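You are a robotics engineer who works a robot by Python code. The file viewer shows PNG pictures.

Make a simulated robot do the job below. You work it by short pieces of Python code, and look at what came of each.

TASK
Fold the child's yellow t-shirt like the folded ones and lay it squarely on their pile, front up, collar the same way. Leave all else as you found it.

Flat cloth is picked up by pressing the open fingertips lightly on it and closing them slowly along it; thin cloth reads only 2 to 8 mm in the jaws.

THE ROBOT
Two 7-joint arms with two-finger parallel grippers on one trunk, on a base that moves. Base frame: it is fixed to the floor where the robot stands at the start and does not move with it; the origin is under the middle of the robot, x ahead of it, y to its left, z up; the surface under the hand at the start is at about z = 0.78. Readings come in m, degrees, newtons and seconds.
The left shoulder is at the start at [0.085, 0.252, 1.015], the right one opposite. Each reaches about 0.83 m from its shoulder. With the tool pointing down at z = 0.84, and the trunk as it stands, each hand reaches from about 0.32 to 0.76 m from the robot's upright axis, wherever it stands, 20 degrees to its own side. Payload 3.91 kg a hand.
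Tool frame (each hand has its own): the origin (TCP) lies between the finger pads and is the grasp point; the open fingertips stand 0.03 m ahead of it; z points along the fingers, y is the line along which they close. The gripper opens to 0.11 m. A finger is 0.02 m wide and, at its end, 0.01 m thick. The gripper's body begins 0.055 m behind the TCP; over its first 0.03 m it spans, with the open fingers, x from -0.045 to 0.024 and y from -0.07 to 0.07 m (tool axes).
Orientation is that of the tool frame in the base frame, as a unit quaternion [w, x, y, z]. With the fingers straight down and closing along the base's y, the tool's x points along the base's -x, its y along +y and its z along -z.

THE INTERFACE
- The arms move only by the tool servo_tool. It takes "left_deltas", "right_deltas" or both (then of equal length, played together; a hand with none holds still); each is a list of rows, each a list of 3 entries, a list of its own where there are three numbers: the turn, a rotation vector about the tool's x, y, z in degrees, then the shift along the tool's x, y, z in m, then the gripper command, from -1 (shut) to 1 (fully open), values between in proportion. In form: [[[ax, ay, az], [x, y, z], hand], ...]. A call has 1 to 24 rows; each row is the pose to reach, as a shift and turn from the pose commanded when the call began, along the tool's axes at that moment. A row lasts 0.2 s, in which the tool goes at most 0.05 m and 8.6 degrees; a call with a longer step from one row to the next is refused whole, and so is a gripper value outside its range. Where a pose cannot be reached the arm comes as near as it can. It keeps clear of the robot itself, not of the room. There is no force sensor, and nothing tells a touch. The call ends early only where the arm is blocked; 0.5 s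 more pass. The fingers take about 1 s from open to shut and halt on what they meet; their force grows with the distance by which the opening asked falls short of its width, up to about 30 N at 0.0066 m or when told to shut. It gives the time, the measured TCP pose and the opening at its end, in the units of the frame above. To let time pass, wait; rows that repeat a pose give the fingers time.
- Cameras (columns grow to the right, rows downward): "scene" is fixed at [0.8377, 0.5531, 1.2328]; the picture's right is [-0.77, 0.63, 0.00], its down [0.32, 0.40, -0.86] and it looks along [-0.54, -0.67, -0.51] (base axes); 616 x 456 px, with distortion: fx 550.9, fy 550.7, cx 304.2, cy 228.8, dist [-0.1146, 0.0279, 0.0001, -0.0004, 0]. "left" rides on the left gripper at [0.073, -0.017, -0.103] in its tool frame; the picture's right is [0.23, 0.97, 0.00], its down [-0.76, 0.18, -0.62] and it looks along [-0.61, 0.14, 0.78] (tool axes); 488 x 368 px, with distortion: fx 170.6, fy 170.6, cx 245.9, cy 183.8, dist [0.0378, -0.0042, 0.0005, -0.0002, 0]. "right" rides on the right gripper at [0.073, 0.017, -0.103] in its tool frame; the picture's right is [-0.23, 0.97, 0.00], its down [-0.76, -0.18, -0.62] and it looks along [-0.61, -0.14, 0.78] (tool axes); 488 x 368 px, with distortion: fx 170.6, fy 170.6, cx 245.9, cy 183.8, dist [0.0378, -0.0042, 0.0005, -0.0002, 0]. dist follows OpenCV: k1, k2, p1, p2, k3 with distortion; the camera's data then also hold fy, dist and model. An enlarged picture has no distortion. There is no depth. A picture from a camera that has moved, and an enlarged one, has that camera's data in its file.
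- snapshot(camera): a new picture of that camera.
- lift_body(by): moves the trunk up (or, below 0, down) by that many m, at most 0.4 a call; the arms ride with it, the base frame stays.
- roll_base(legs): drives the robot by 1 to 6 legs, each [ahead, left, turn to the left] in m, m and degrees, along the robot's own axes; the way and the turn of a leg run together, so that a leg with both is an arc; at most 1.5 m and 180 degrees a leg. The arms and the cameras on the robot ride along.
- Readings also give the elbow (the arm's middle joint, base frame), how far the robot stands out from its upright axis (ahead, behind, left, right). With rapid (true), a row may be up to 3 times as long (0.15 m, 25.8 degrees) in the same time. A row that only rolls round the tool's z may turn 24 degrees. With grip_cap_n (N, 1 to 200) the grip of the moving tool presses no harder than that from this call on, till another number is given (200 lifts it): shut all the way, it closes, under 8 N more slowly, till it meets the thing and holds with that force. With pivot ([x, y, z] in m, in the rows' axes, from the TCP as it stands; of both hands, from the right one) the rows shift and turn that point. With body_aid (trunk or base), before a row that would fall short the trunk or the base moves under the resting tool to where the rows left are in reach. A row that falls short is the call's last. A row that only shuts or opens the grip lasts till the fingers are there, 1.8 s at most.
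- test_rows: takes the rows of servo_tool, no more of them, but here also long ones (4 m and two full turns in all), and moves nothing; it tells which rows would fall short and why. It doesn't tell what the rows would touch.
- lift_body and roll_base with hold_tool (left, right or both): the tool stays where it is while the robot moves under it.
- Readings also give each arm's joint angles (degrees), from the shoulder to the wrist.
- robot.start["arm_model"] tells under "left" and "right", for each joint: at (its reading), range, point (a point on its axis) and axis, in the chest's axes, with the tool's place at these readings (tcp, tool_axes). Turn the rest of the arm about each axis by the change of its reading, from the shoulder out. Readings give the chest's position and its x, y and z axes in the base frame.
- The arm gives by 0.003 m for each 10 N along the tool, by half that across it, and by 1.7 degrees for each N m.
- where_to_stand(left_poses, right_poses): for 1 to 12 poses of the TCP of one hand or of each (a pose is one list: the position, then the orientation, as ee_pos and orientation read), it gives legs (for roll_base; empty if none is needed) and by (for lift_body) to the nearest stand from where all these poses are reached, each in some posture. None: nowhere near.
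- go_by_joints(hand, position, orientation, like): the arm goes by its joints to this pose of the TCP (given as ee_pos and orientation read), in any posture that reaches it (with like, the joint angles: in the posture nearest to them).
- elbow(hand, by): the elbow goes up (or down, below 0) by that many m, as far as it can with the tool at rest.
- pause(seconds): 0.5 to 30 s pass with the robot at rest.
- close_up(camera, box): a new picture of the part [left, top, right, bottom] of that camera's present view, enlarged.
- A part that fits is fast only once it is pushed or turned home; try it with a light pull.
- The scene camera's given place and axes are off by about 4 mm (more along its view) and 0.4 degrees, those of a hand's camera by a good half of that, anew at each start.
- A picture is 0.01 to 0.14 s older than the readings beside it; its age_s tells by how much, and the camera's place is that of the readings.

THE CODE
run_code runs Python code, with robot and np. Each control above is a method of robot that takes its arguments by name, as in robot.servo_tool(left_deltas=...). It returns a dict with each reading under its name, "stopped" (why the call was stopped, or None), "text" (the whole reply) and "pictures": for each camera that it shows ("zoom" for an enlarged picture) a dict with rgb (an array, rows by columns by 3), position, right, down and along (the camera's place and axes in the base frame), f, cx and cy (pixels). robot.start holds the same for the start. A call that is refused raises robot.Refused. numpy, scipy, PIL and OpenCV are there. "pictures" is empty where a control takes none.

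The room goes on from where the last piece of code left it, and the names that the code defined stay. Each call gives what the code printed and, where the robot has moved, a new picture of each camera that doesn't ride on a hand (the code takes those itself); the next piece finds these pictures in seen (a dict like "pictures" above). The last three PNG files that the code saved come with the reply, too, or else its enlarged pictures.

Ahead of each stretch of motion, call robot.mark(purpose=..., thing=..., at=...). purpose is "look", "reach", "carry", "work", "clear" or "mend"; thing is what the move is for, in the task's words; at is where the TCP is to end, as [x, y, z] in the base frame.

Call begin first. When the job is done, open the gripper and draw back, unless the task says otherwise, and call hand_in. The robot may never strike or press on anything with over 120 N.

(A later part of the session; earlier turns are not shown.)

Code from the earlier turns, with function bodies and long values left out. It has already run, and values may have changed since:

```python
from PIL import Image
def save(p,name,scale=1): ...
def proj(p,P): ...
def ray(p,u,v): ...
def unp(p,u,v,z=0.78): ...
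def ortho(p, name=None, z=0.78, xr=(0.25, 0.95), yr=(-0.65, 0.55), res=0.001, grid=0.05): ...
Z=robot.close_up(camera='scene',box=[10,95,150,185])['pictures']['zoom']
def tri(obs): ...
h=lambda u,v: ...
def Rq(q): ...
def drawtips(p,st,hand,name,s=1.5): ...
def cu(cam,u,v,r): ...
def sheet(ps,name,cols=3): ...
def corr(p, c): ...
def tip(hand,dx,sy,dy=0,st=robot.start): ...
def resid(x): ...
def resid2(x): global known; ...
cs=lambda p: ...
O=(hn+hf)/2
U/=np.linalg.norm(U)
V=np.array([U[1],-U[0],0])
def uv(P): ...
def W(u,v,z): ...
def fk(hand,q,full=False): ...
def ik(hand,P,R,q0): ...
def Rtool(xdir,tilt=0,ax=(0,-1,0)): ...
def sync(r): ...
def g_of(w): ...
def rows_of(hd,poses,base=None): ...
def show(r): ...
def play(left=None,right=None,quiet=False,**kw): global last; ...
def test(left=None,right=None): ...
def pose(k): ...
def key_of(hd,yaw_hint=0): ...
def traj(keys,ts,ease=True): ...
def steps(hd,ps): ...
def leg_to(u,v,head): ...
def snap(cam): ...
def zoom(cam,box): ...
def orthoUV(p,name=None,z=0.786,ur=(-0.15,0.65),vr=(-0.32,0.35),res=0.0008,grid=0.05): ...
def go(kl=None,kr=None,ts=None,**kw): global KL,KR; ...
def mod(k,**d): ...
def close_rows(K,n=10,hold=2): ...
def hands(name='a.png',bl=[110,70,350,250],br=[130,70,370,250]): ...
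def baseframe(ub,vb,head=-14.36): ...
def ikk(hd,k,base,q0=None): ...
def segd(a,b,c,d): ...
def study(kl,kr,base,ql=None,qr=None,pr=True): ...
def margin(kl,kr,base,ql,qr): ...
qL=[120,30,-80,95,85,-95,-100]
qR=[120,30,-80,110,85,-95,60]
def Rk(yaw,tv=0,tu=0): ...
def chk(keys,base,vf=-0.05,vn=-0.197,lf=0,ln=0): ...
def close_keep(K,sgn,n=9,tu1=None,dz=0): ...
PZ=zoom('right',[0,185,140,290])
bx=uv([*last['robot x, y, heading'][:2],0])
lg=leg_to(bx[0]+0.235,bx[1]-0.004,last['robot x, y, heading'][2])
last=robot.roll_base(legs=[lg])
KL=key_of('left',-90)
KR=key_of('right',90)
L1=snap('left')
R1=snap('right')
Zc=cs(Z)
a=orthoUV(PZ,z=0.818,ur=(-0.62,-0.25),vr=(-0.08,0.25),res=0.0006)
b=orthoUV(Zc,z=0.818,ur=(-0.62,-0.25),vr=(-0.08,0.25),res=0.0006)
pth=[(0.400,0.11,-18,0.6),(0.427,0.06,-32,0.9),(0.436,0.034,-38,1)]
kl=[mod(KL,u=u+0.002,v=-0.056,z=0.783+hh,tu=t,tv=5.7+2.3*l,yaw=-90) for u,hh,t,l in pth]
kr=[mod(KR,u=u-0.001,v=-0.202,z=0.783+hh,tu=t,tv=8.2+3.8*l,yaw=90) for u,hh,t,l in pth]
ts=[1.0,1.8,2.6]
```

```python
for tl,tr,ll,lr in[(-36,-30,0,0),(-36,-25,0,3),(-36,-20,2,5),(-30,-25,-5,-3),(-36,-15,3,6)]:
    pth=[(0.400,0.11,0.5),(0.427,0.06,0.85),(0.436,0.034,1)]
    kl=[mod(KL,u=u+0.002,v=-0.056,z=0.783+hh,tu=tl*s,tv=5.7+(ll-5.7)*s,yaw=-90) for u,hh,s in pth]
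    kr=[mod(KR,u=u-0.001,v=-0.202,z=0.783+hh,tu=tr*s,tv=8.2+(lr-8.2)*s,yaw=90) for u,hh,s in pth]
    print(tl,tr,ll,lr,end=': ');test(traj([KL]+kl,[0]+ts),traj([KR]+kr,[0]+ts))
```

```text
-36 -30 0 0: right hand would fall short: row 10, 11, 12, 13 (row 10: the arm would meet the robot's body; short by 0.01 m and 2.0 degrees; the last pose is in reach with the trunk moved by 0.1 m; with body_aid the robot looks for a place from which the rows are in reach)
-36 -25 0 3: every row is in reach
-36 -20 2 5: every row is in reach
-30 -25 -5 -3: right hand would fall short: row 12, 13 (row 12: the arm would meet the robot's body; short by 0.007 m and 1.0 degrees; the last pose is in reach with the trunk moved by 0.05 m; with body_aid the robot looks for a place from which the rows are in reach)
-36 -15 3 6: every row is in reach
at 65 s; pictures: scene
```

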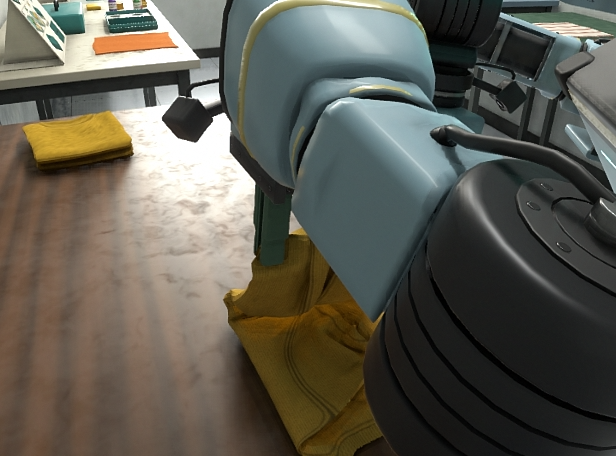

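```python
tl,tr,ll,lr=-34,-22,1,4
kl=[mod(KL,u=u+0.002,v=-0.056,z=0.783+hh,tu=tl*s,tv=5.7+(ll-5.7)*s,yaw=-90) for u,hh,s in pth]
kr=[mod(KR,u=u-0.001,v=-0.202,z=0.783+hh,tu=tr*s,tv=8.2+(lr-8.2)*s,yaw=90) for u,hh,s in pth]
go(kl,kr,ts)
hands(bl=[60,20,428,280],br=[60,20,428,280]);
L1=snap('left');R1=snap('right')
Image.fromarray(np.hstack([orthoUV(L1,ur=(0.15,0.55),vr=(-0.3,0.05),res=0.0006,z=0.795),orthoUV(R1,ur=(0.15,0.55),vr=(-0.3,0.05),res=0.0006,z=0.795)])).save('b.png')
```

```text
t 67.9 stopped None base [0.154, 0.5251, -45.7] chest [0.2012, 0.4795, 1.0297]
  left tip [ 0.4391 -0.0556  0.8174] err mm [0.6 0.8 0.4] ang 0.3 open 0.0052 q [115.2, 60.1, -82.5, 126.7, 79.8, -58.9, -80.7]
  right tip [ 0.4342 -0.2018  0.8183] err mm [-0.  -0.8  1.3] ang 0.2 open 0.005 q [133.0, -11.6, -95.0, 101.8, 89.3, -103.1, 80.0]
at 68 s; pictures: scene, a.png, b.png
```

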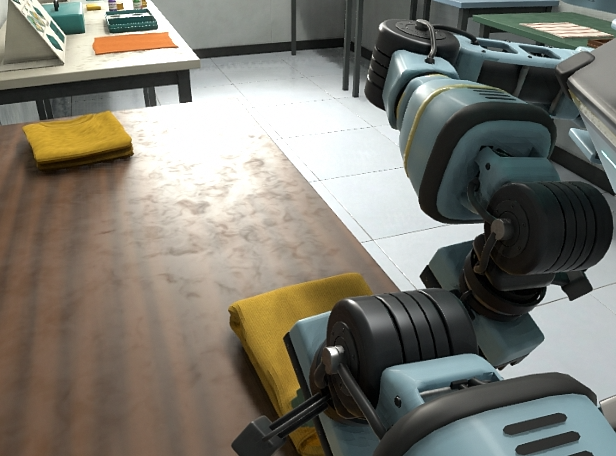

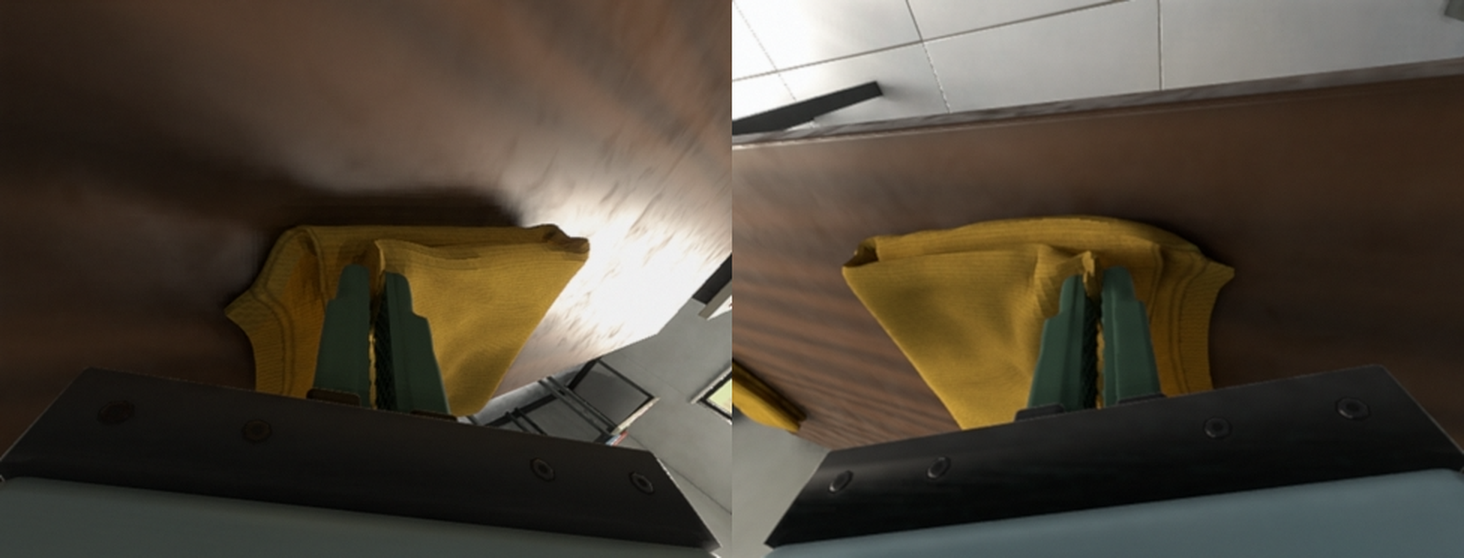

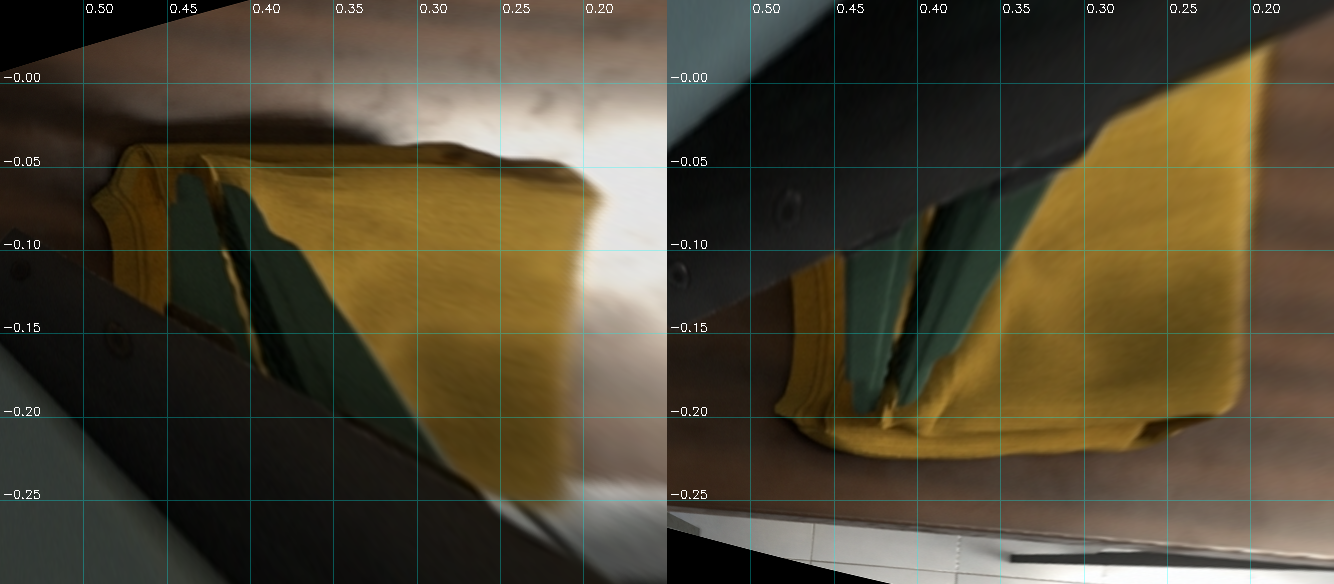

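```python
A=zoom('scene',[210,255,390,390]);save(A,'a.png',1.5)
B=zoom('left',[310,100,400,170]);C=zoom('right',[100,110,190,180]);sheet([B,C],'b.png',2)
```

```text
at 68 s; pictures: a.png, b.png
```

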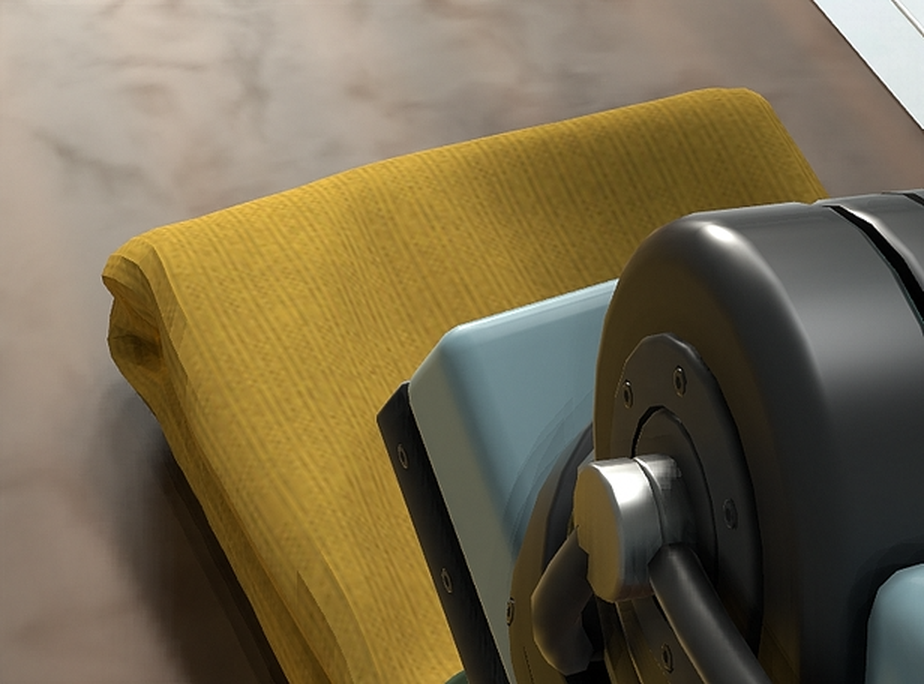

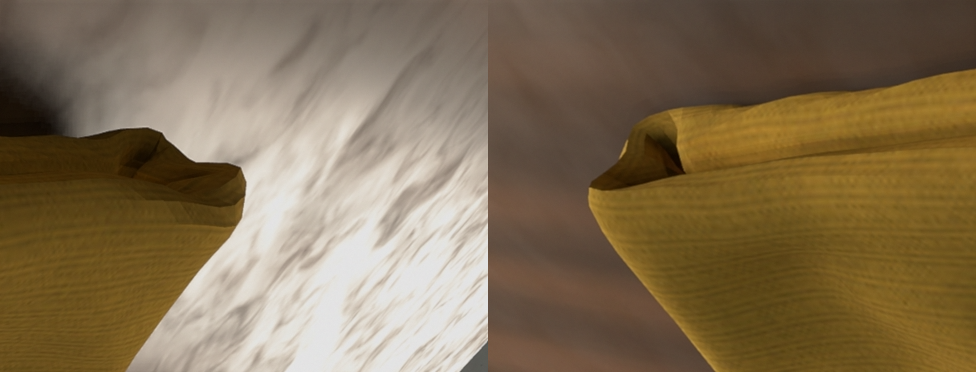

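```python
X,e=tri([(A,103/1.5,275/1.5),(B,241,168)]);print('far',uv(X),e)
X,e=tri([(A,750/1.5,90/1.5),(C,590-488,189)]);print('near',uv(X),e)
kl=[mod(KL,u=0.442,z=0.809),mod(KL,u=0.453,z=0.812,w=0.024,tu=-30),mod(KL,u=0.478,z=0.822,w=0.036,tu=-20),mod(KL,u=0.478,z=0.87,w=0.05,tu=-8,tv=5)]
kr=[mod(KR,u=0.440,z=0.810,tu=-21),mod(KR,u=0.451,z=0.813,w=0.024,tu=-17),mod(KR,u=0.476,z=0.823,w=0.036,tu=-9),mod(KR,u=0.476,z=0.87,w=0.05,tu=-2,tv=8)]
ts=[0.4,1.2,2.0,2.8]
test(traj([KL]+kl,[0]+ts),traj([KR]+kr,[0]+ts))
```

```text
far [ 0.2584 -0.0383  0.8127] [0.0004 0.0004]
near [ 0.262  -0.2114  0.8165] [0.0005 0.0005]
every row is in reach
at 68 s; pictures: scene
```

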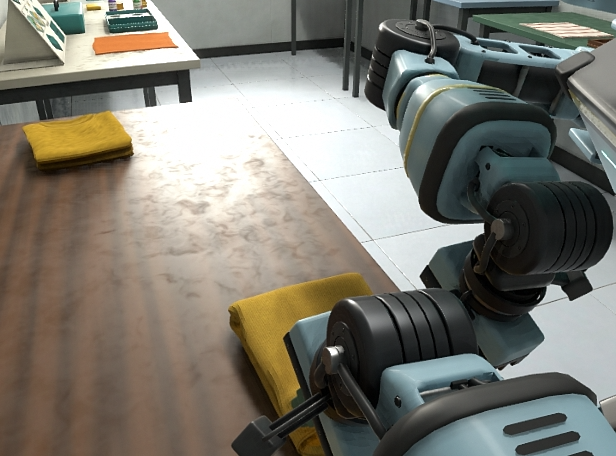

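```python
kl=[mod(KL,u=0.438,z=0.809),mod(KL,u=0.449,z=0.812,w=0.024,tu=-30),mod(KL,u=0.474,z=0.822,w=0.036,tu=-20),mod(KL,u=0.472,z=0.87,w=0.05,tu=-8,tv=5)]
kr=[mod(KR,u=0.436,z=0.810,tu=-21),mod(KR,u=0.447,z=0.813,w=0.024,tu=-17),mod(KR,u=0.472,z=0.823,w=0.036,tu=-9),mod(KR,u=0.470,z=0.87,w=0.05,tu=-2,tv=8)]
robot.mark(purpose='clear',thing="the child's yellow t-shirt",at=pose(kl[-1])[0].tolist())
go(kl,kr,ts)
hands(bl=[60,20,428,280],br=[60,20,428,280]);
L1=snap('left');R1=snap('right')
Image.fromarray(np.hstack([orthoUV(L1,ur=(0.15,0.55),vr=(-0.3,0.05),res=0.0006,z=0.80),orthoUV(R1,ur=(0.15,0.55),vr=(-0.3,0.05),res=0.0006,z=0.80)])).save('b.png')
```

```text
t 71.4 stopped None base [0.154, 0.525, -45.7] chest [0.2008, 0.479, 1.0337]
  left tip [ 0.4734 -0.0544  0.871 ] err mm [1.9 0.9 1. ] ang 0.3 open 0.0502 q [128.6, 48.6, -82.4, 120.9, 91.0, -91.3, -75.7]
  right tip [ 0.4702 -0.2013  0.8714] err mm [ 0.9 -0.1  1.4] ang 0.3 open 0.0498 q [132.0, -3.9, -83.8, 107.9, 90.8, -93.6, 80.6]
at 71 s; pictures: scene, a.png, b.png
```

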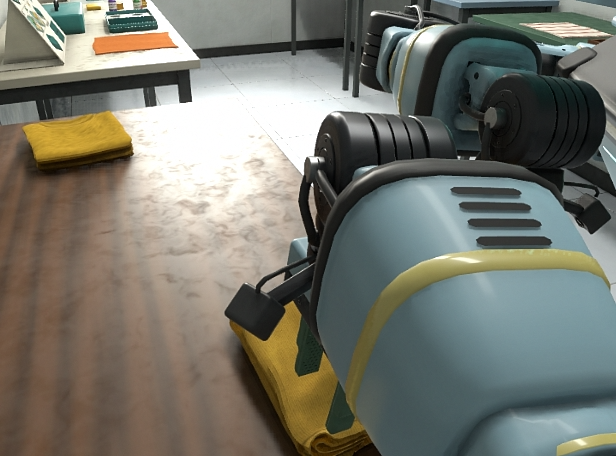

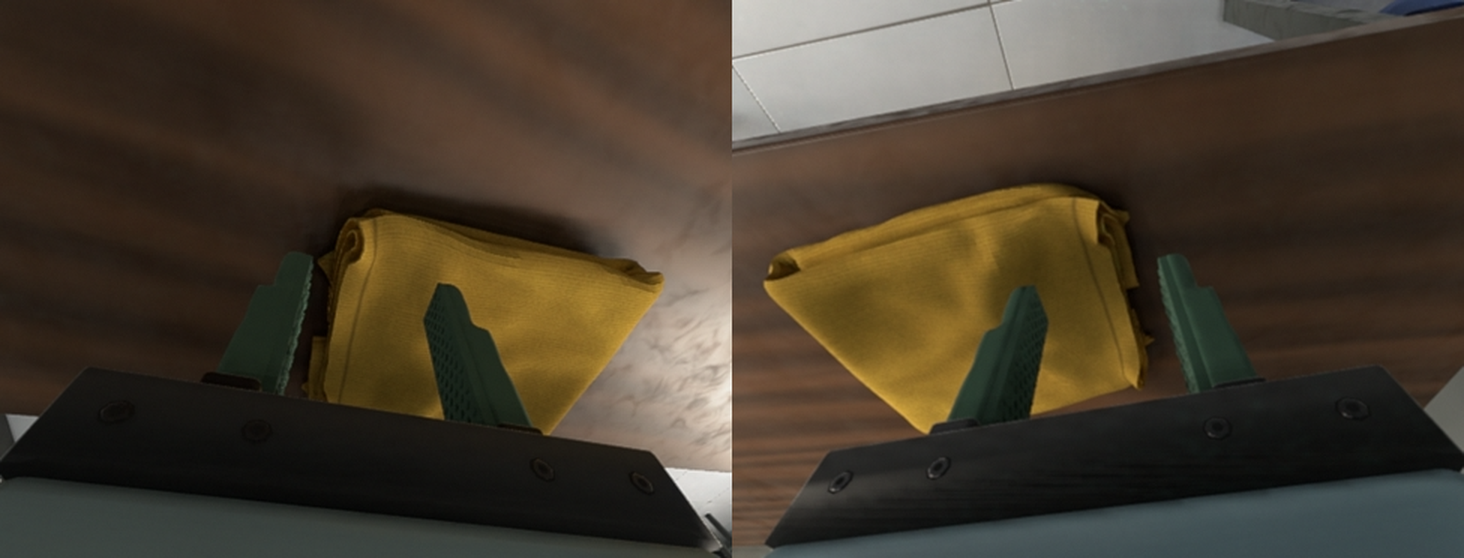

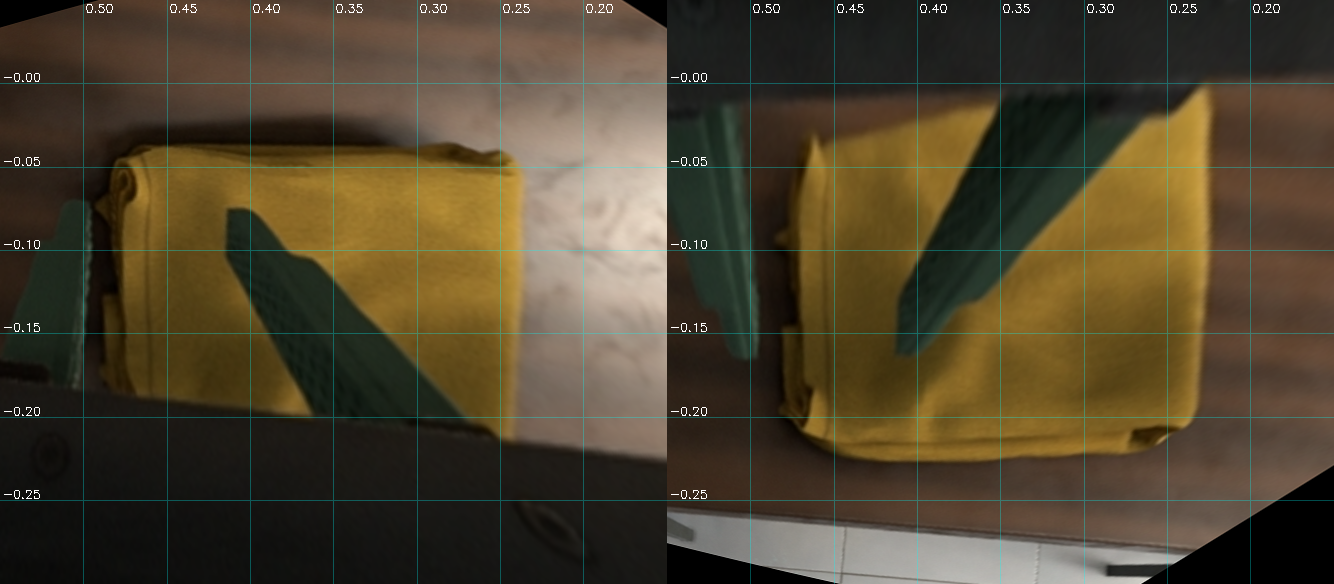

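```python
def plan_pick(t,ll,lr):
    kl=[[0.33,-0.05,0.875,-90,ll*0.7,t*0.55,0.05],[0.262,-0.049,0.85,-90,ll,t*0.92,0.048],[0.252,-0.049,0.822,-90,ll,t,0.046],[0.272,-0.049,0.80,-90,ll,t,0.044]]
    kr=[[0.33,-0.197,0.875,90,lr*0.7,t*0.55,0.05],[0.262,-0.194,0.85,90,lr,t*0.92,0.048],[0.252,-0.194,0.822,90,lr,t,0.046],[0.272,-0.194,0.80,90,lr,t,0.044]]
    return kl,kr
ts=[1.6,2.6,3.4,4.2]
for t,ll,lr in[(42,20,24),(35,20,24),(30,22,26)]:
    kl,kr=plan_pick(t,ll,lr);print(t,end=': ');test(traj([KL]+kl,[0]+ts),traj([KR]+kr,[0]+ts))
for b in [(0.56,-0.555,-45.7),(0.5,-0.555,-45.7),(0.45,-0.555,-45.7)]:
    chk([(0.252,0.82,42),(0.272,0.80,42),(0.29,0.88,20),(0.33,0.97,-15),(0.33,1.08,-45)],b,-0.049,-0.194,20,24)
```

```text
42: left hand would fall short: row 11, 12, 13, 14, 15, 16, 17, 18, 19, 20, 21 (row 11: the arm would meet the robot's body; short by 0.018 m and 4.0 degrees; no clear posture reaches the last pose from here; it does with the base 0.0 m ahead and -0.1 to the left; it does with the tool turned by [-22.0, -6.0, -20.0] degrees about the base axes; with body_aid the robot looks for a place from which the rows are in reach)
35: left hand would fall short: row 12, 13, 14, 15, 16, 17, 18, 19, 20, 21 (row 12: the arm would meet the robot's body; short by 0.015 m and 3.0 degrees; no clear posture reaches the last pose from here; it does with the base 0.1 m ahead and 0.0 to the left; it does with the tool turned by [-13.0, 6.0, -4.0] degrees about the base axes; with body_aid the robot looks for a place from which the rows are in reach)
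30: left hand would fall short: row 13, 14, 15, 16, 17, 18, 19, 20 (row 13: the arm would meet the robot's body; short by 0.011 m and 1.0 degrees; no clear posture reaches the last pose from here; it does with the base 0.1 m ahead and 0.0 to the left; it does with the tool turned by [-11.0, -5.0, -9.0] degrees about the base axes; with body_aid the robot looks for a place from which the rows are in reach)
(0.56, -0.555, -45.7) (20, 24) [(13, 0, 0.154, 33, 118), (5, 0, 0.156, 33, 120), (0, 0, 0.159, 69, 126), (0, 9, 0.159, 104, 120), (0, 0, 0.159, 114, 108)]
(0.5, -0.555, -45.7) (20, 24) [(0, 0, 0.159, 51, 124), (0, 0, 0.159, 59, 124), (0, 0, 0.159, 86, 128), (0, 8, 0.159, 115, 116), (0, 0, 0.159, 122, 101)]
(0.45, -0.555, -45.7) (20, 24) [(0, 0, 0.159, 71, 127), (0, 0, 0.159, 76, 127), (0, 0, 0.159, 98, 128), (0, 8, 0.159, 122, 112), (4, 0, 0.161, 127, 95)]
at 71 s; pictures: scene
```

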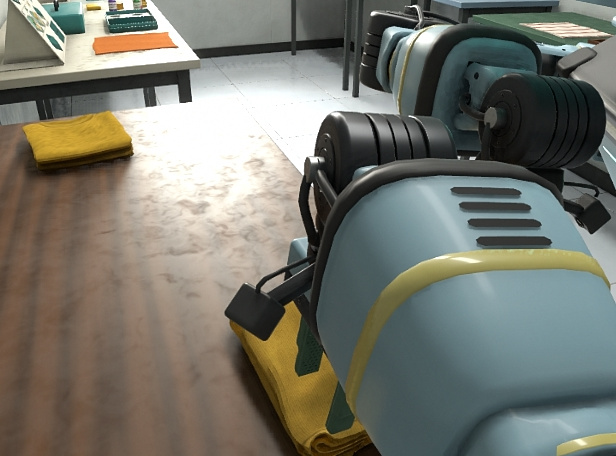

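```python
def sh(ks,du,dv=0): return [mod(k,u=k[0]+du,v=k[1]+dv) for k in ks]
def plan_pick(t,ll,lr):
    kl=[[0.255,-0.049,0.85,-90,ll*0.85,t*0.75,0.048],[0.252,-0.049,0.822,-90,ll,t,0.046],[0.272,-0.049,0.80,-90,ll,t,0.044]]
    kr=[[0.255,-0.194,0.85,90,lr*0.85,t*0.75,0.048],[0.252,-0.194,0.822,90,lr,t,0.046],[0.272,-0.194,0.80,90,lr,t,0.044]]
    for ks,l,y,v in((kl,ll,-90,-0.049),(kr,lr,90,-0.194)):
        ks+=[[0.285,v,0.87,y,l,25,0],[0.30,v,0.97,y,l,-10,0],[0.26,v,1.09,y,l,-45,0]]
    return kl,kr
ts=[1.6,2.4,3.2,4.4,5.6,6.8]
for du,dv in[(0.12,0),(0.16,0),(0.2,0),(0.16,0.03),(0.2,0.03)]:
  for t,ll,lr in[(42,20,24),(35,20,24)]:
    kl,kr=plan_pick(t,ll,lr);print(du,dv,t,end=': ');test(traj([KL]+sh(kl,du,dv),[0]+ts),traj([KR]+sh(kr,du,dv),[0]+ts))
```

```text
0.12 0 42: right hand would fall short: row 19, 20, 21, 22, 23, 24 (row 19: the arm would meet the robot's body; short by 0.008 m and 3.0 degrees; the last pose is in reach with the trunk moved by 0.15 m; with body_aid the robot looks for a place from which the rows are in reach)
0.12 0 35: right hand would fall short: row 19, 20, 21, 22, 23, 24 (row 19: the arm would meet the robot's body; short by 0.008 m and 3.0 degrees; the last pose is in reach with the trunk moved by 0.15 m; with body_aid the robot looks for a place from which the rows are in reach)
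0.16 0 42: right hand would fall short: row 19, 20, 21, 22, 23, 24 (row 19: the arm would meet the robot's body; short by 0.009 m and 3.0 degrees; the last pose is in reach with the trunk moved by 0.2 m; with body_aid the robot looks for a place from which the rows are in reach)
0.16 0 35: right hand would fall short: row 19, 20, 21, 22, 23, 24 (row 19: the arm would meet the robot's body; short by 0.009 m and 3.0 degrees; the last pose is in reach with the trunk moved by 0.2 m; with body_aid the robot looks for a place from which the rows are in reach)
0.2 0 42: right hand would fall short: row 19, 20, 21, 22, 23, 24 (row 19: the arm would meet the robot's body; short by 0.023 m and 8.0 degrees; no clear posture reaches the last pose from here; it does with the base -0.071 m ahead and 0.071 to the left and the trunk moved by 0.15; with body_aid the robot looks for a place from which the rows are in reach)
0.2 0 35: right hand would fall short: row 19, 20, 21, 22, 23, 24 (row 19: the arm would meet the robot's body; short by 0.023 m and 9.0 degrees; no clear posture reaches the last pose from here; it does with the base -0.071 m ahead and 0.071 to the left and the trunk moved by 0.15; with body_aid the robot looks for a place from which the rows are in reach)
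0.16 0.03 42: right hand would fall short: row 21, 22, 23, 24 (row 21: the arm would meet the robot's body; short by 0.045 m and 14.0 degrees; no clear posture reaches the last pose from here; it does with the base 0.0 m ahead and 0.1 to the left and the trunk moved by 0.15; with body_aid the robot looks for a place from which the rows are in reach)
0.16 0.03 35: right hand would fall short: row 21, 22, 23, 24 (row 21: the arm would meet the robot's body; short by 0.045 m and 14.0 degrees; no clear posture reaches the last pose from here; it does with the base 0.0 m ahead and 0.1 to the left and the trunk moved by 0.15; with body_aid the robot looks for a place from which the rows are in reach)
0.2 0.03 42: right hand would fall short: row 20, 21, 22, 23, 24 (row 20: the arm would meet the robot's body; short by 0.015 m and 5.0 degrees; no clear posture reaches the last pose from here; it does with the base 0.0 m ahead and 0.1 to the left and the trunk moved by 0.15; with body_aid the robot looks for a place from which the rows are in reach)
0.2 0.03 35: right hand would fall short: row 20, 21, 22, 23, 24 (row 20: the arm would meet the robot's body; short by 0.015 m and 5.0 degrees; no clear posture reaches the last pose from here; it does with the base 0.0 m ahead and 0.1 to the left and the trunk moved by 0.15; with body_aid the robot looks for a place from which the rows are in reach)
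at 71 s; pictures: scene
```

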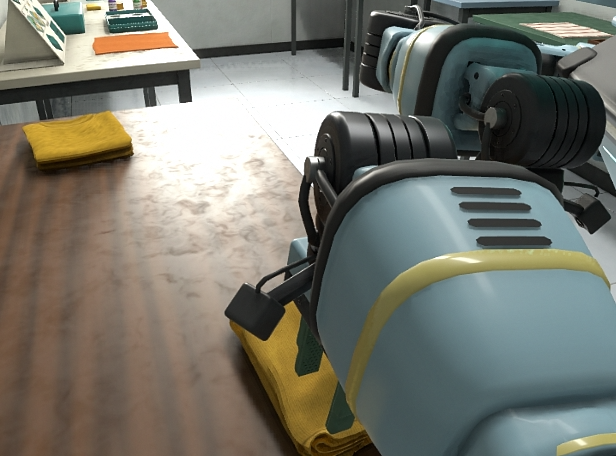

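```python
def plan_pick(t,ll,lr):
    kl=[[0.255,-0.049,0.85,-90,ll*0.85,t*0.75,0.048],[0.252,-0.049,0.822,-90,ll,t,0.046],[0.272,-0.049,0.80,-90,ll,t,0.044]]
    kr=[[0.255,-0.194,0.85,90,lr*0.85,t*0.75,0.048],[0.252,-0.194,0.822,90,lr,t,0.046],[0.272,-0.194,0.80,90,lr,t,0.044]]
    for ks,l,y,v in((kl,ll,-90,-0.049),(kr,lr,90,-0.194)):
        ks+=[[0.275,v,0.87,y,l,27,0],[0.25,v+0.005,0.98,y,l,2,0],[0.17,v+0.04,1.07,y,l,-25,0],[-0.02,v+0.135,1.085,y,l,-52,0],
             [0.10,v+0.135,0.96,y,l,-54,0],[0.21,v+0.13,0.835,y,l,-55,0],[0.27,v+0.13,0.85,y,l,-48,0]]
    return kl,kr
ts=[1.6,2.4,3.2,4.4,5.6,6.8,8.4,9.6,10.8,11.6]
for du,dv in[(0.12,0),(0.14,0),(0.16,0)]:
  for t,ll,lr in[(42,20,24)]:
    kl,kr=plan_pick(t,ll,lr);print(du,dv,t,end=': ');test(traj([KL]+sh(kl,du,dv),[0]+ts),traj([KR]+sh(kr,du,dv),[0]+ts))
```

```text
0.12 0 42: right hand would fall short: row 12, 13, 14, 15, 16, 17, 18, 19, 23, 24 (row 12: the arm would meet the robot's body; short by 0.023 m and 5.0 degrees; no clear posture reaches the last pose from here; it does with the base 0.0 m ahead and 0.1 to the left; it does with the tool turned by [8.0, -6.0, 11.0] degrees about the base axes; with body_aid the robot looks for a place from which the rows are in reach)
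0.14 0 42: right hand would fall short: row 12, 13, 14, 15, 16, 17, 18, 19, 22, 23, 24 (row 12: the arm would meet the robot's body; short by 0.023 m and 5.0 degrees; no clear posture reaches the last pose from here; it does with the base 0.0 m ahead and 0.1 to the left; it does with the tool turned by [8.0, -6.0, 11.0] degrees about the base axes; with body_aid the robot looks for a place from which the rows are in reach)
0.16 0 42: right hand would fall short: row 12, 13, 14, 15, 16, 17, 18, 19, 21, 22, 23, 24 (row 12: the arm would meet the robot's body; short by 0.021 m and 5.0 degrees; no clear posture reaches the last pose from here; it does with the base 0.0 m ahead and 0.1 to the left and the trunk moved by 0.15; it does with the tool turned by [17.0, -12.0, 22.0] degrees about the base axes; with body_aid the robot looks for a place from which the rows are in reach)
at 71 s; pictures: scene
```

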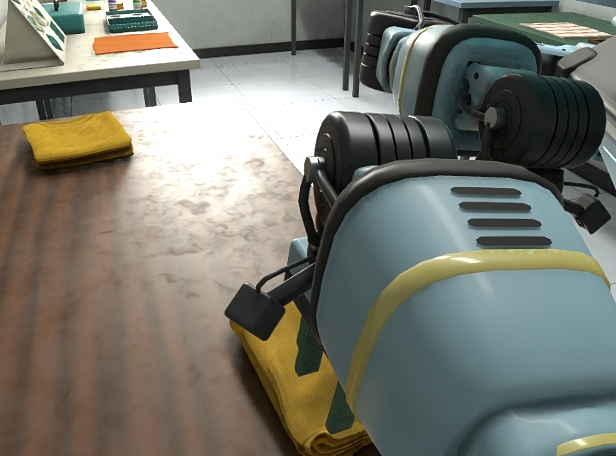

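```python
def probe(kl,kr,n=6):
    pl=[pose(np.array(KL)+(np.array(kl)-KL)*s) for s in np.linspace(0,1,n+1)[1:]]
    pr=[pose(np.array(KR)+(np.array(kr)-KR)*s) for s in np.linspace(0,1,n+1)[1:]]
    return robot.test_rows(left_deltas=rows_of('left',pl),right_deltas=rows_of('right',pr))['text'][:150]
B0=(0.5604,-0.555,-45.7)
for u,dv,z,t,ll,lr in [(0.12,0.135,1.085,-52,20,24),(0.12,0.135,1.085,-52,10,10),(0.12,0.135,1.085,-52,5,20),(0.12,0.135,1.085,-65,20,24),(0.12,0.135,1.0,-52,20,24),(0.12,0.135,0.95,-52,20,24),(0.2,0.135,1.085,-52,20,24),(0.2,0.135,1.085,-52,0,24),(0.2,0.1,1.085,-30,20,24),(0.35,0.135,0.835,-52,20,24)]:
    kl=[u,-0.049+dv,z,-90,ll,t,0.04];kr=[u,-0.194+dv,z,90,lr,t,0.04]
    m=margin(kl,kr,B0,qL,qR)
    print((u,dv,z,t,ll,lr),m[2:],'\n    both:',probe(kl,kr),'\n    left away:',probe([0.55,0.0,0.95,-90,0,-10,0.04],kr))
```

```text
(0.12, 0.135, 1.085, -52, 20, 24) (np.float64(0.153), array([137.,   3., -70.,  48.,  74., -59., -92.]), array([ 153.,   15.,  -94.,   88.,   61., -102.,   20.])) 
    both: every row is in reach 
    left away: every row is in reach
(0.12, 0.135, 1.085, -52, 10, 10) (np.float64(0.13), array([ 137.,   -0.,  -66.,   35.,   87.,  -62., -109.]), array([ 154.,    6.,  -97.,   71.,   66., -110.,   16.])) 
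    both: every row is in reach 
    left away: every row is in reach
(0.12, 0.135, 1.085, -52, 5, 20) (np.float64(0.169), array([ 139.,   -5.,  -64.,   23.,   94.,  -65., -120.]), array([ 154.,   13.,  -95.,   83.,   63., -104.,   19.])) 
    both: every row is in reach 
    left away: every row is in reach
(0.12, 0.135, 1.085, -65, 20, 24) (np.float64(0.157), array([129.,  10., -65.,  62.,  63., -50., -81.]), array([ 155.,   13., -102.,   92.,   54., -104.,   22.])) 
    both: every row is in reach 
    left away: every row is in reach
(0.12, 0.135, 1.0, -52, 20, 24) (np.float64(0.156), array([127.,   7., -71.,  59.,  65., -55., -85.]), array([ 146.,   17.,  -98.,   95.,   56., -100.,   29.])) 
    both: every row is in reach 
    left away: every row is in reach
(0.12, 0.135, 0.95, -52, 20, 24) (np.float64(0.157), array([122.,   9., -72.,  62.,  61., -52., -83.]), array([ 142.,   17., -101.,   97.,   53.,  -99.,   34.])) 
    both: every row is in reach 
    left away: every row is in reach
(0.2, 0.135, 1.085, -52, 20, 24) (np.float64(0.158), array([133.,  19., -66.,  72.,  70., -66., -84.]), array([ 155.,    6.,  -93.,   87.,   65., -107.,   27.])) 
    both: right hand would fall short: row 4, 5, 6 (row 4: the arm would meet the robot's body; short by 0.028 m and 4.0 degrees; another posture of the arm rea 
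    left away: right hand would fall short: row 4, 5, 6 (row 4: the arm would meet the robot's body; short by 0.028 m and 4.0 degrees; another posture of the arm rea
(0.2, 0.135, 1.085, -52, 0, 24) (np.float64(0.216), array([ 132.,   14.,  -60.,   52.,   94.,  -71., -111.]), array([ 155.,    6.,  -93.,   87.,   65., -107.,   27.])) 
    both: right hand would fall short: row 4, 5, 6 (row 4: the arm would meet the robot's body; short by 0.028 m and 4.0 degrees; another posture of the arm rea 
    left away: right hand would fall short: row 4, 5, 6 (row 4: the arm would meet the robot's body; short by 0.028 m and 4.0 degrees; another posture of the arm rea
(0.2, 0.1, 1.085, -30, 20, 24) (np.float64(0.157), array([143.,   6., -73.,  56.,  78., -84., -93.]), array([ 151.,   16.,  -80.,   90.,   77., -107.,   31.])) 
    both: right hand would fall short: row 4, 5, 6 (row 4: the arm would meet the robot's body; short by 0.042 m and 4.0 degrees; another posture of the arm rea 
    left away: right hand would fall short: row 4, 5, 6 (row 4: the arm would meet the robot's body; short by 0.042 m and 4.0 degrees; another posture of the arm rea
(0.35, 0.135, 0.835, -52, 20, 24) (np.float64(0.157), array([ 97.,  48., -63., 108.,  53., -49., -79.]), array([ 133.,  -17., -107.,   85.,   57., -108.,   56.])) 
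    both: right hand would fall short: row 6 (row 6: the arm would meet the robot's body; short by 0.015 m and 4.0 degrees; the last pose is in reach with the t 
    left away: right hand would fall short: row 6 (row 6: the arm would meet the robot's body; short by 0.015 m and 4.0 degrees; the last pose is in reach with the t
at 71 s; pictures: scene
```

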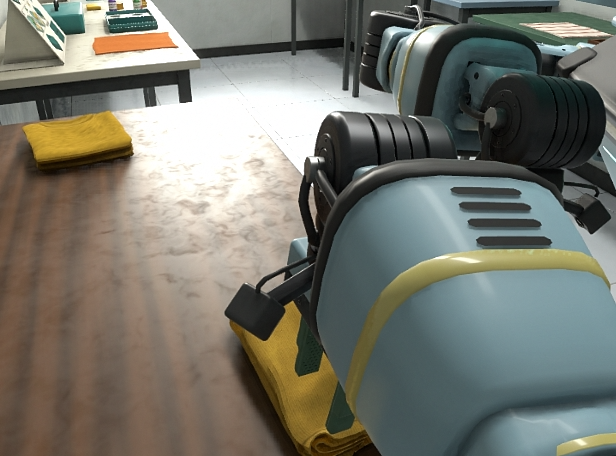

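```python
def plan_pick(t,ll,lr,ue,te):
    kl=[[0.255,-0.049,0.85,-90,ll*0.85,t*0.75,0.048],[0.252,-0.049,0.822,-90,ll,t,0.046],[0.272,-0.049,0.80,-90,ll,t,0.044]]
    kr=[[0.255,-0.194,0.85,90,lr*0.85,t*0.75,0.048],[0.252,-0.194,0.822,90,lr,t,0.046],[0.272,-0.194,0.80,90,lr,t,0.044]]
    for ks,l,y,v in((kl,ll,-90,-0.049),(kr,lr,90,-0.194)):
        ks+=[[0.255,v,0.87,y,l,27,0],[0.17,v+0.01,0.98,y,l,2,0],[0.07,v+0.05,1.07,y,l,-25,0],[ue,v+0.135,1.085,y,l,-55,0],
             [ue+0.12,v+0.135,0.96,y,l,(te-55)/2,0],[ue+0.235,v+0.12,0.835,y,l,te,0],[ue+0.29,v+0.12,0.85,y,l,te+15,0]]
    return kl,kr
for du,ue,te in[(0.13,-0.04,-50),(0.13,-0.05,-50),(0.13,-0.06,-52),(0.11,-0.03,-50)]:
    kl,kr=plan_pick(42,20,24,ue,te);print(du,ue,te,end=': ');test(traj([KL]+sh(kl,du),[0]+ts),traj([KR]+sh(kr,du),[0]+ts))
```

```text
0.13 -0.04 -50: every row is in reach
0.13 -0.05 -50: every row is in reach
0.13 -0.06 -52: left hand would fall short: row 17 (row 17: the arm would meet the robot's body; short by 0.003 m and 1.0 degrees; another posture of the arm reaches the last pose; with body_aid the robot looks for a place from which the rows are in reach)
0.11 -0.03 -50: every row is in reach
at 71 s; pictures: scene
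```

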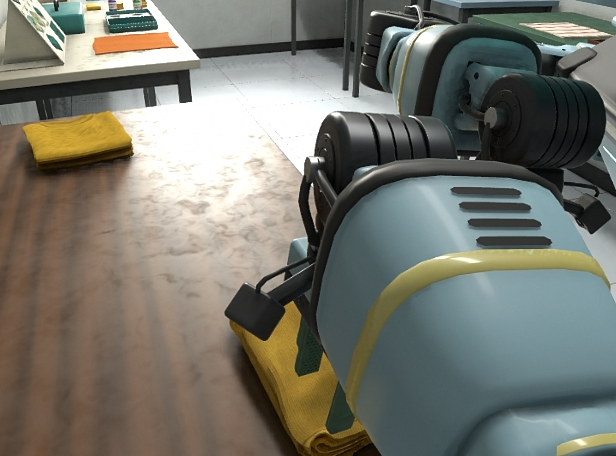

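```python
robot.mark(purpose='reach',thing="the folded yellow t-shirt",at=pose([0.272,-0.049,0.80,-90,20,42,0])[0].tolist())
bx=uv([*last['robot x, y, heading'][:2],0])
last=robot.roll_base(legs=[leg_to(bx[0]-0.13,bx[1],last['robot x, y, heading'][2])]);sync(last);print(uv([*last['robot x, y, heading'][:2],0]),last['stopped'])
KL=key_of('left',-90);KR=key_of('right',90);print(np.round(KL,3),np.round(KR,3))
kl,kr=plan_pick(42,20,24,-0.04,-50)
kl=[mod(kl[0],u=0.262,z=0.856),mod(kl[1],u=0.25)];kr=[mod(kr[0],u=0.262,z=0.856),mod(kr[1],u=0.25)]
test(traj([KL]+kl,[0,1.6,2.6]),traj([KR]+kr,[0,1.6,2.6]))
go(kl,kr,[1.6,2.6])
hands(bl=[60,20,428,280],br=[60,20,428,280]);
A=zoom('scene',[190,220,470,456]);save(A,'b.png',1.8)
```

```text
[ 0.4312 -0.5566  0.    ] None
[ 3.4100e-01 -5.4000e-02  8.6900e-01 -8.9805e+01  5.0340e+00 -7.6860e+00
  5.0000e-02] [ 3.3700e-01 -2.0100e-01  8.7000e-01  8.9955e+01  7.8520e+00 -1.7910e+00
  5.0000e-02]
every row is in reach
t 76.2 stopped None base [0.1202, 0.4, -45.4] chest [0.1692, 0.3509, 1.0347]
  left tip [ 0.2498 -0.0498  0.824 ] err mm [-0.8  0.   2.1] ang 0.2 open 0.0461 q [140.1, -3.5, -121.0, 75.5, 101.6, -108.4, -86.6]
  right tip [ 0.2511 -0.1948  0.8221] err mm [-0.4  1.3  0.1] ang 0.4 open 0.0466 q [101.5, 36.8, -75.1, 127.2, 76.8, -54.3, 64.0]
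at 76 s; pictures: scene, a.png, b.png
```

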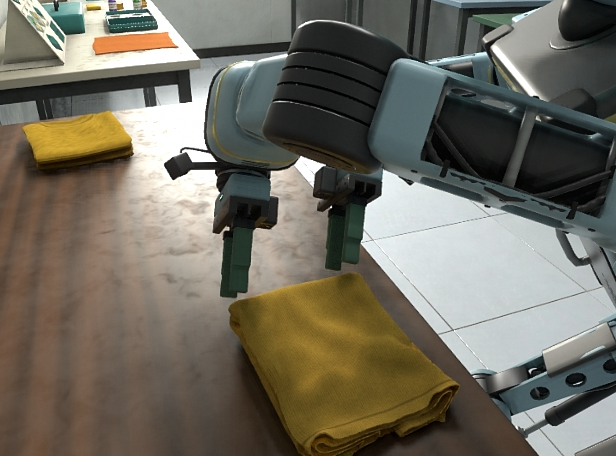

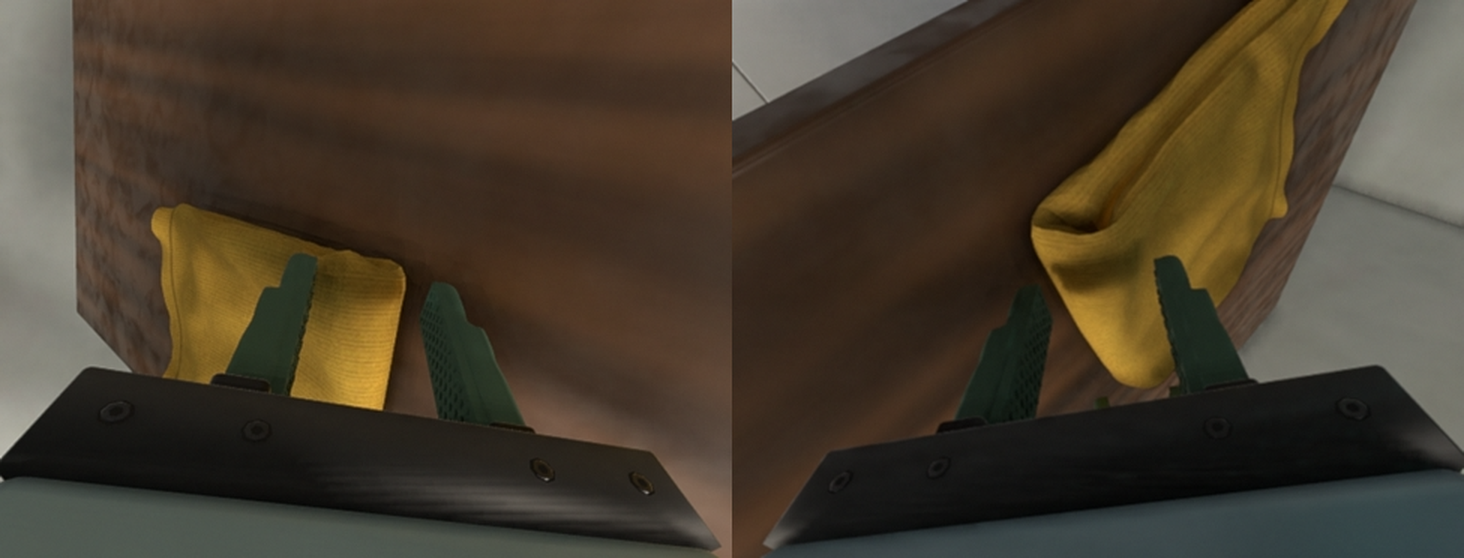

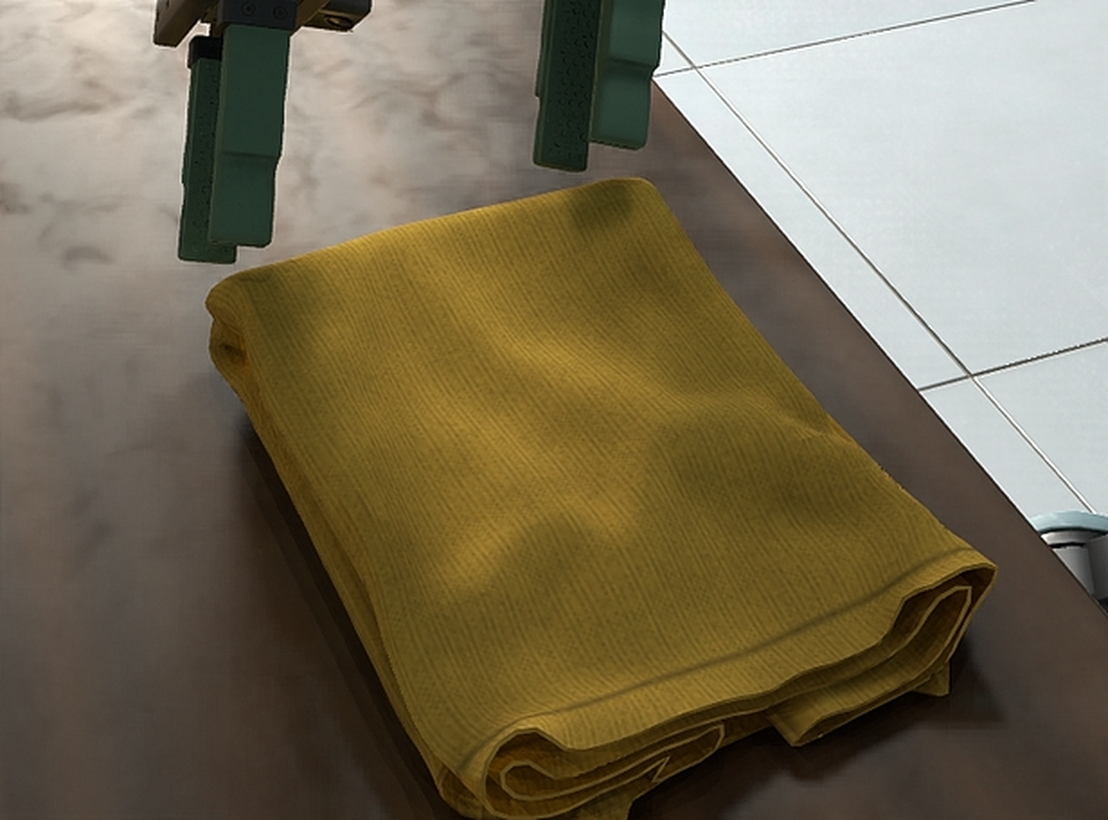

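```python
Lh,Rh=hands(bl=[60,20,428,280],br=[60,20,428,280])
def at_v(p,x,y,v):
    d=ray(p,x,y);o=np.array(p['position']);t=(v-(o-O)@V)/(d@V);P=o+d*t
    return uv(P),round(float(np.degrees(np.arctan2(-d[2],d@U))),1)
def at_z(p,x,y,zs=(0.79,0.80,0.81)): return [uv(unp(p,x,y,z)) for z in zs]
print('left',at_z(Lh,404/1.5,285/1.5),at_z(Lh,387/1.5,390/1.5),'cam',uv(Lh['position']))
print('right',at_z(Rh,(1040-732)/1.5,262/1.5),at_z(Rh,(1085-732)/1.5,340/1.5),'cam',uv(Rh['position']))
print('scene',at_z(A,260/1.8,265/1.8,(0.80,0.81,0.82)),at_z(A,430/1.8,217/1.8,(0.80,0.81,0.82)),at_z(A,610/1.8,178/1.8,(0.80,0.81,0.82)))
print('far corner',uv(tri([(A,208/1.8,295/1.8),(Lh,397/1.5,263/1.5)])[0]),'near corner',uv(tri([(A,650/1.8,182/1.8),(Rh,(1050-732)/1.5,228/1.5)])[0]))
print('hem near',uv(tri([(A,975/1.8,555/1.8),(Lh,172/1.5,375/1.5)])[0]),'hem far',uv(tri([(A,515/1.8,730/1.8),(Lh,153/1.5,218/1.5)])[0]))
```

```text
left [array([ 0.2568, -0.0487,  0.79  ]), array([ 0.251 , -0.0473,  0.8   ]), array([ 0.2452, -0.0459,  0.81  ])] [array([ 0.251 , -0.1055,  0.79  ]), array([ 0.2456, -0.1004,  0.8   ]), array([ 0.2402, -0.0954,  0.81  ])] cam [ 0.1671 -0.0269  0.9453]
right [array([ 0.2441, -0.1974,  0.79  ]), array([ 0.2403, -0.2079,  0.8   ]), array([ 0.2365, -0.2184,  0.81  ])] [array([ 0.2456, -0.1175,  0.79  ]), array([ 0.2417, -0.1352,  0.8   ]), array([ 0.2377, -0.1529,  0.81  ])] cam [ 0.2017 -0.3146  0.9012]
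scene [array([ 0.23  , -0.0674,  0.8   ]), array([ 0.2422, -0.0636,  0.81  ]), array([ 0.2543, -0.0597,  0.82  ])] [array([ 0.2293, -0.1368,  0.8   ]), array([ 0.2414, -0.1313,  0.81  ]), array([ 0.2536, -0.1259,  0.82  ])] [array([ 0.2355, -0.2123,  0.8   ]), array([ 0.2475, -0.2051,  0.81  ]), array([ 0.2595, -0.1979,  0.82  ])]
far corner [ 0.2514 -0.0393  0.8106] near corner [ 0.249  -0.2221  0.8042]
hem near [ 0.4659 -0.1991  0.806 ] hem far [ 0.4665 -0.0544  0.8187]
at 76 s; pictures: a.png
```

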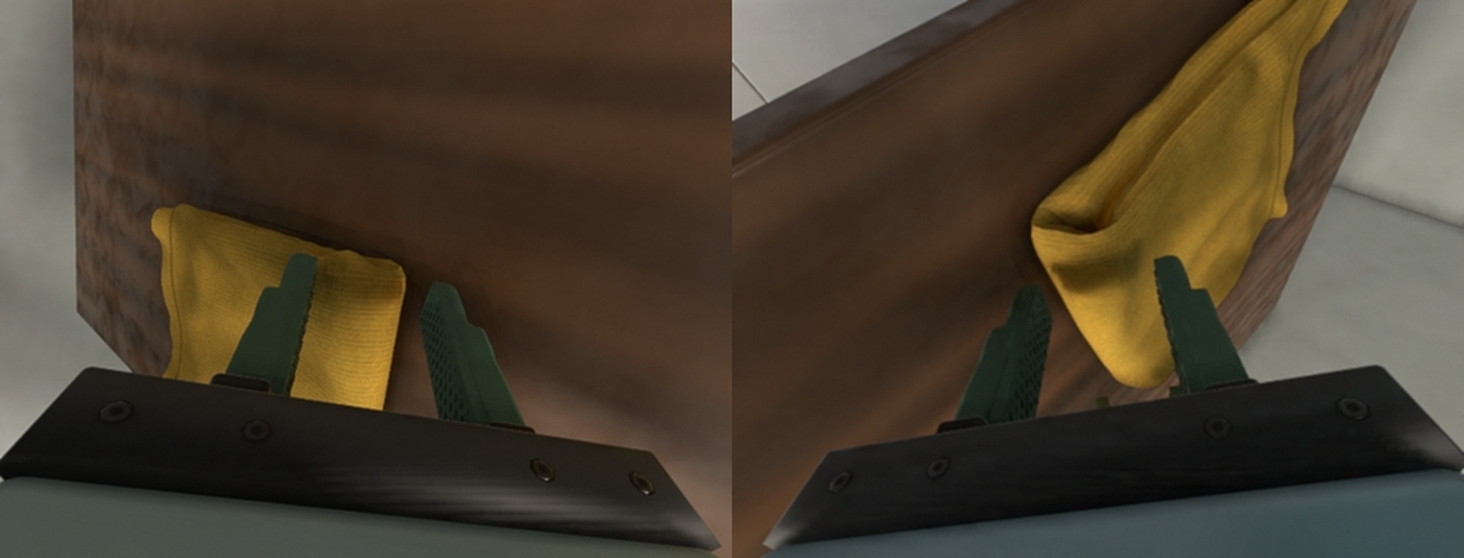

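```python
kl=[mod(KL,u=0.256,v=-0.0495,z=0.807,w=0.043),mod(KL,u=0.265,v=-0.0495,z=0.799,w=0.04)]
kr=[mod(KR,u=0.253,v=-0.1945,z=0.808,w=0.043),mod(KR,u=0.261,v=-0.1945,z=0.8005,w=0.04)]
go(kl,kr,[0.6,1.2])
hands('b.png',bl=[150,80,320,210],br=[170,80,340,210]);
def lin(K,K2,n): return [list(np.array(K)+(np.array(K2)-K)*s) for s in np.linspace(0,1,n+1)[1:]]
cl=lin(KL,mod(KL,u=0.273,z=0.7905,w=0.01),6);cr=lin(KR,mod(KR,u=0.269,z=0.7915,w=0.01),6)
cl+=[mod(cl[-1],w=0)];cr+=[mod(cr[-1],w=0)]
play([pose(k) for k in cl],[pose(k) for k in cr]);KL=cl[-1];KR=cr[-1]
hands(bl=[130,70,340,230],br=[170,40,420,230]);A=zoom('scene',[190,220,470,456]);save(A,'c.png',1.8)
```

```text
t 77.7 stopped None base [0.1201, 0.3999, -45.4] chest [0.1669, 0.3507, 1.0336]
  left tip [ 0.2632 -0.0492  0.8018] err mm [-0.1 -1.7  3. ] ang 0.7 open 0.0399 q [138.5, -1.6, -121.7, 79.0, 100.0, -106.5, -83.8]
  right tip [ 0.2601 -0.1956  0.804 ] err mm [-1.3 -0.5  3.5] ang 0.4 open 0.0404 q [99.1, 35.4, -76.7, 126.9, 72.3, -53.4, 65.2]
t 79.6 stopped None base [0.1202, 0.4, -45.4] chest [0.1694, 0.3516, 1.0339]
  left tip [ 0.2728 -0.049   0.7925] err mm [ 0.5 -0.3  2.1] ang 0.3 open 0.0069 q [137.8, -0.3, -122.1, 81.0, 99.5, -105.9, -82.8]
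  right tip [ 0.2709 -0.1948  0.7931] err mm [0.1 1.8 1.5] ang 0.3 open 0.0061 q [97.5, 34.3, -77.5, 126.7, 69.6, -52.8, 66.4]
at 80 s; pictures: scene, b.png, a.png, c.png
```

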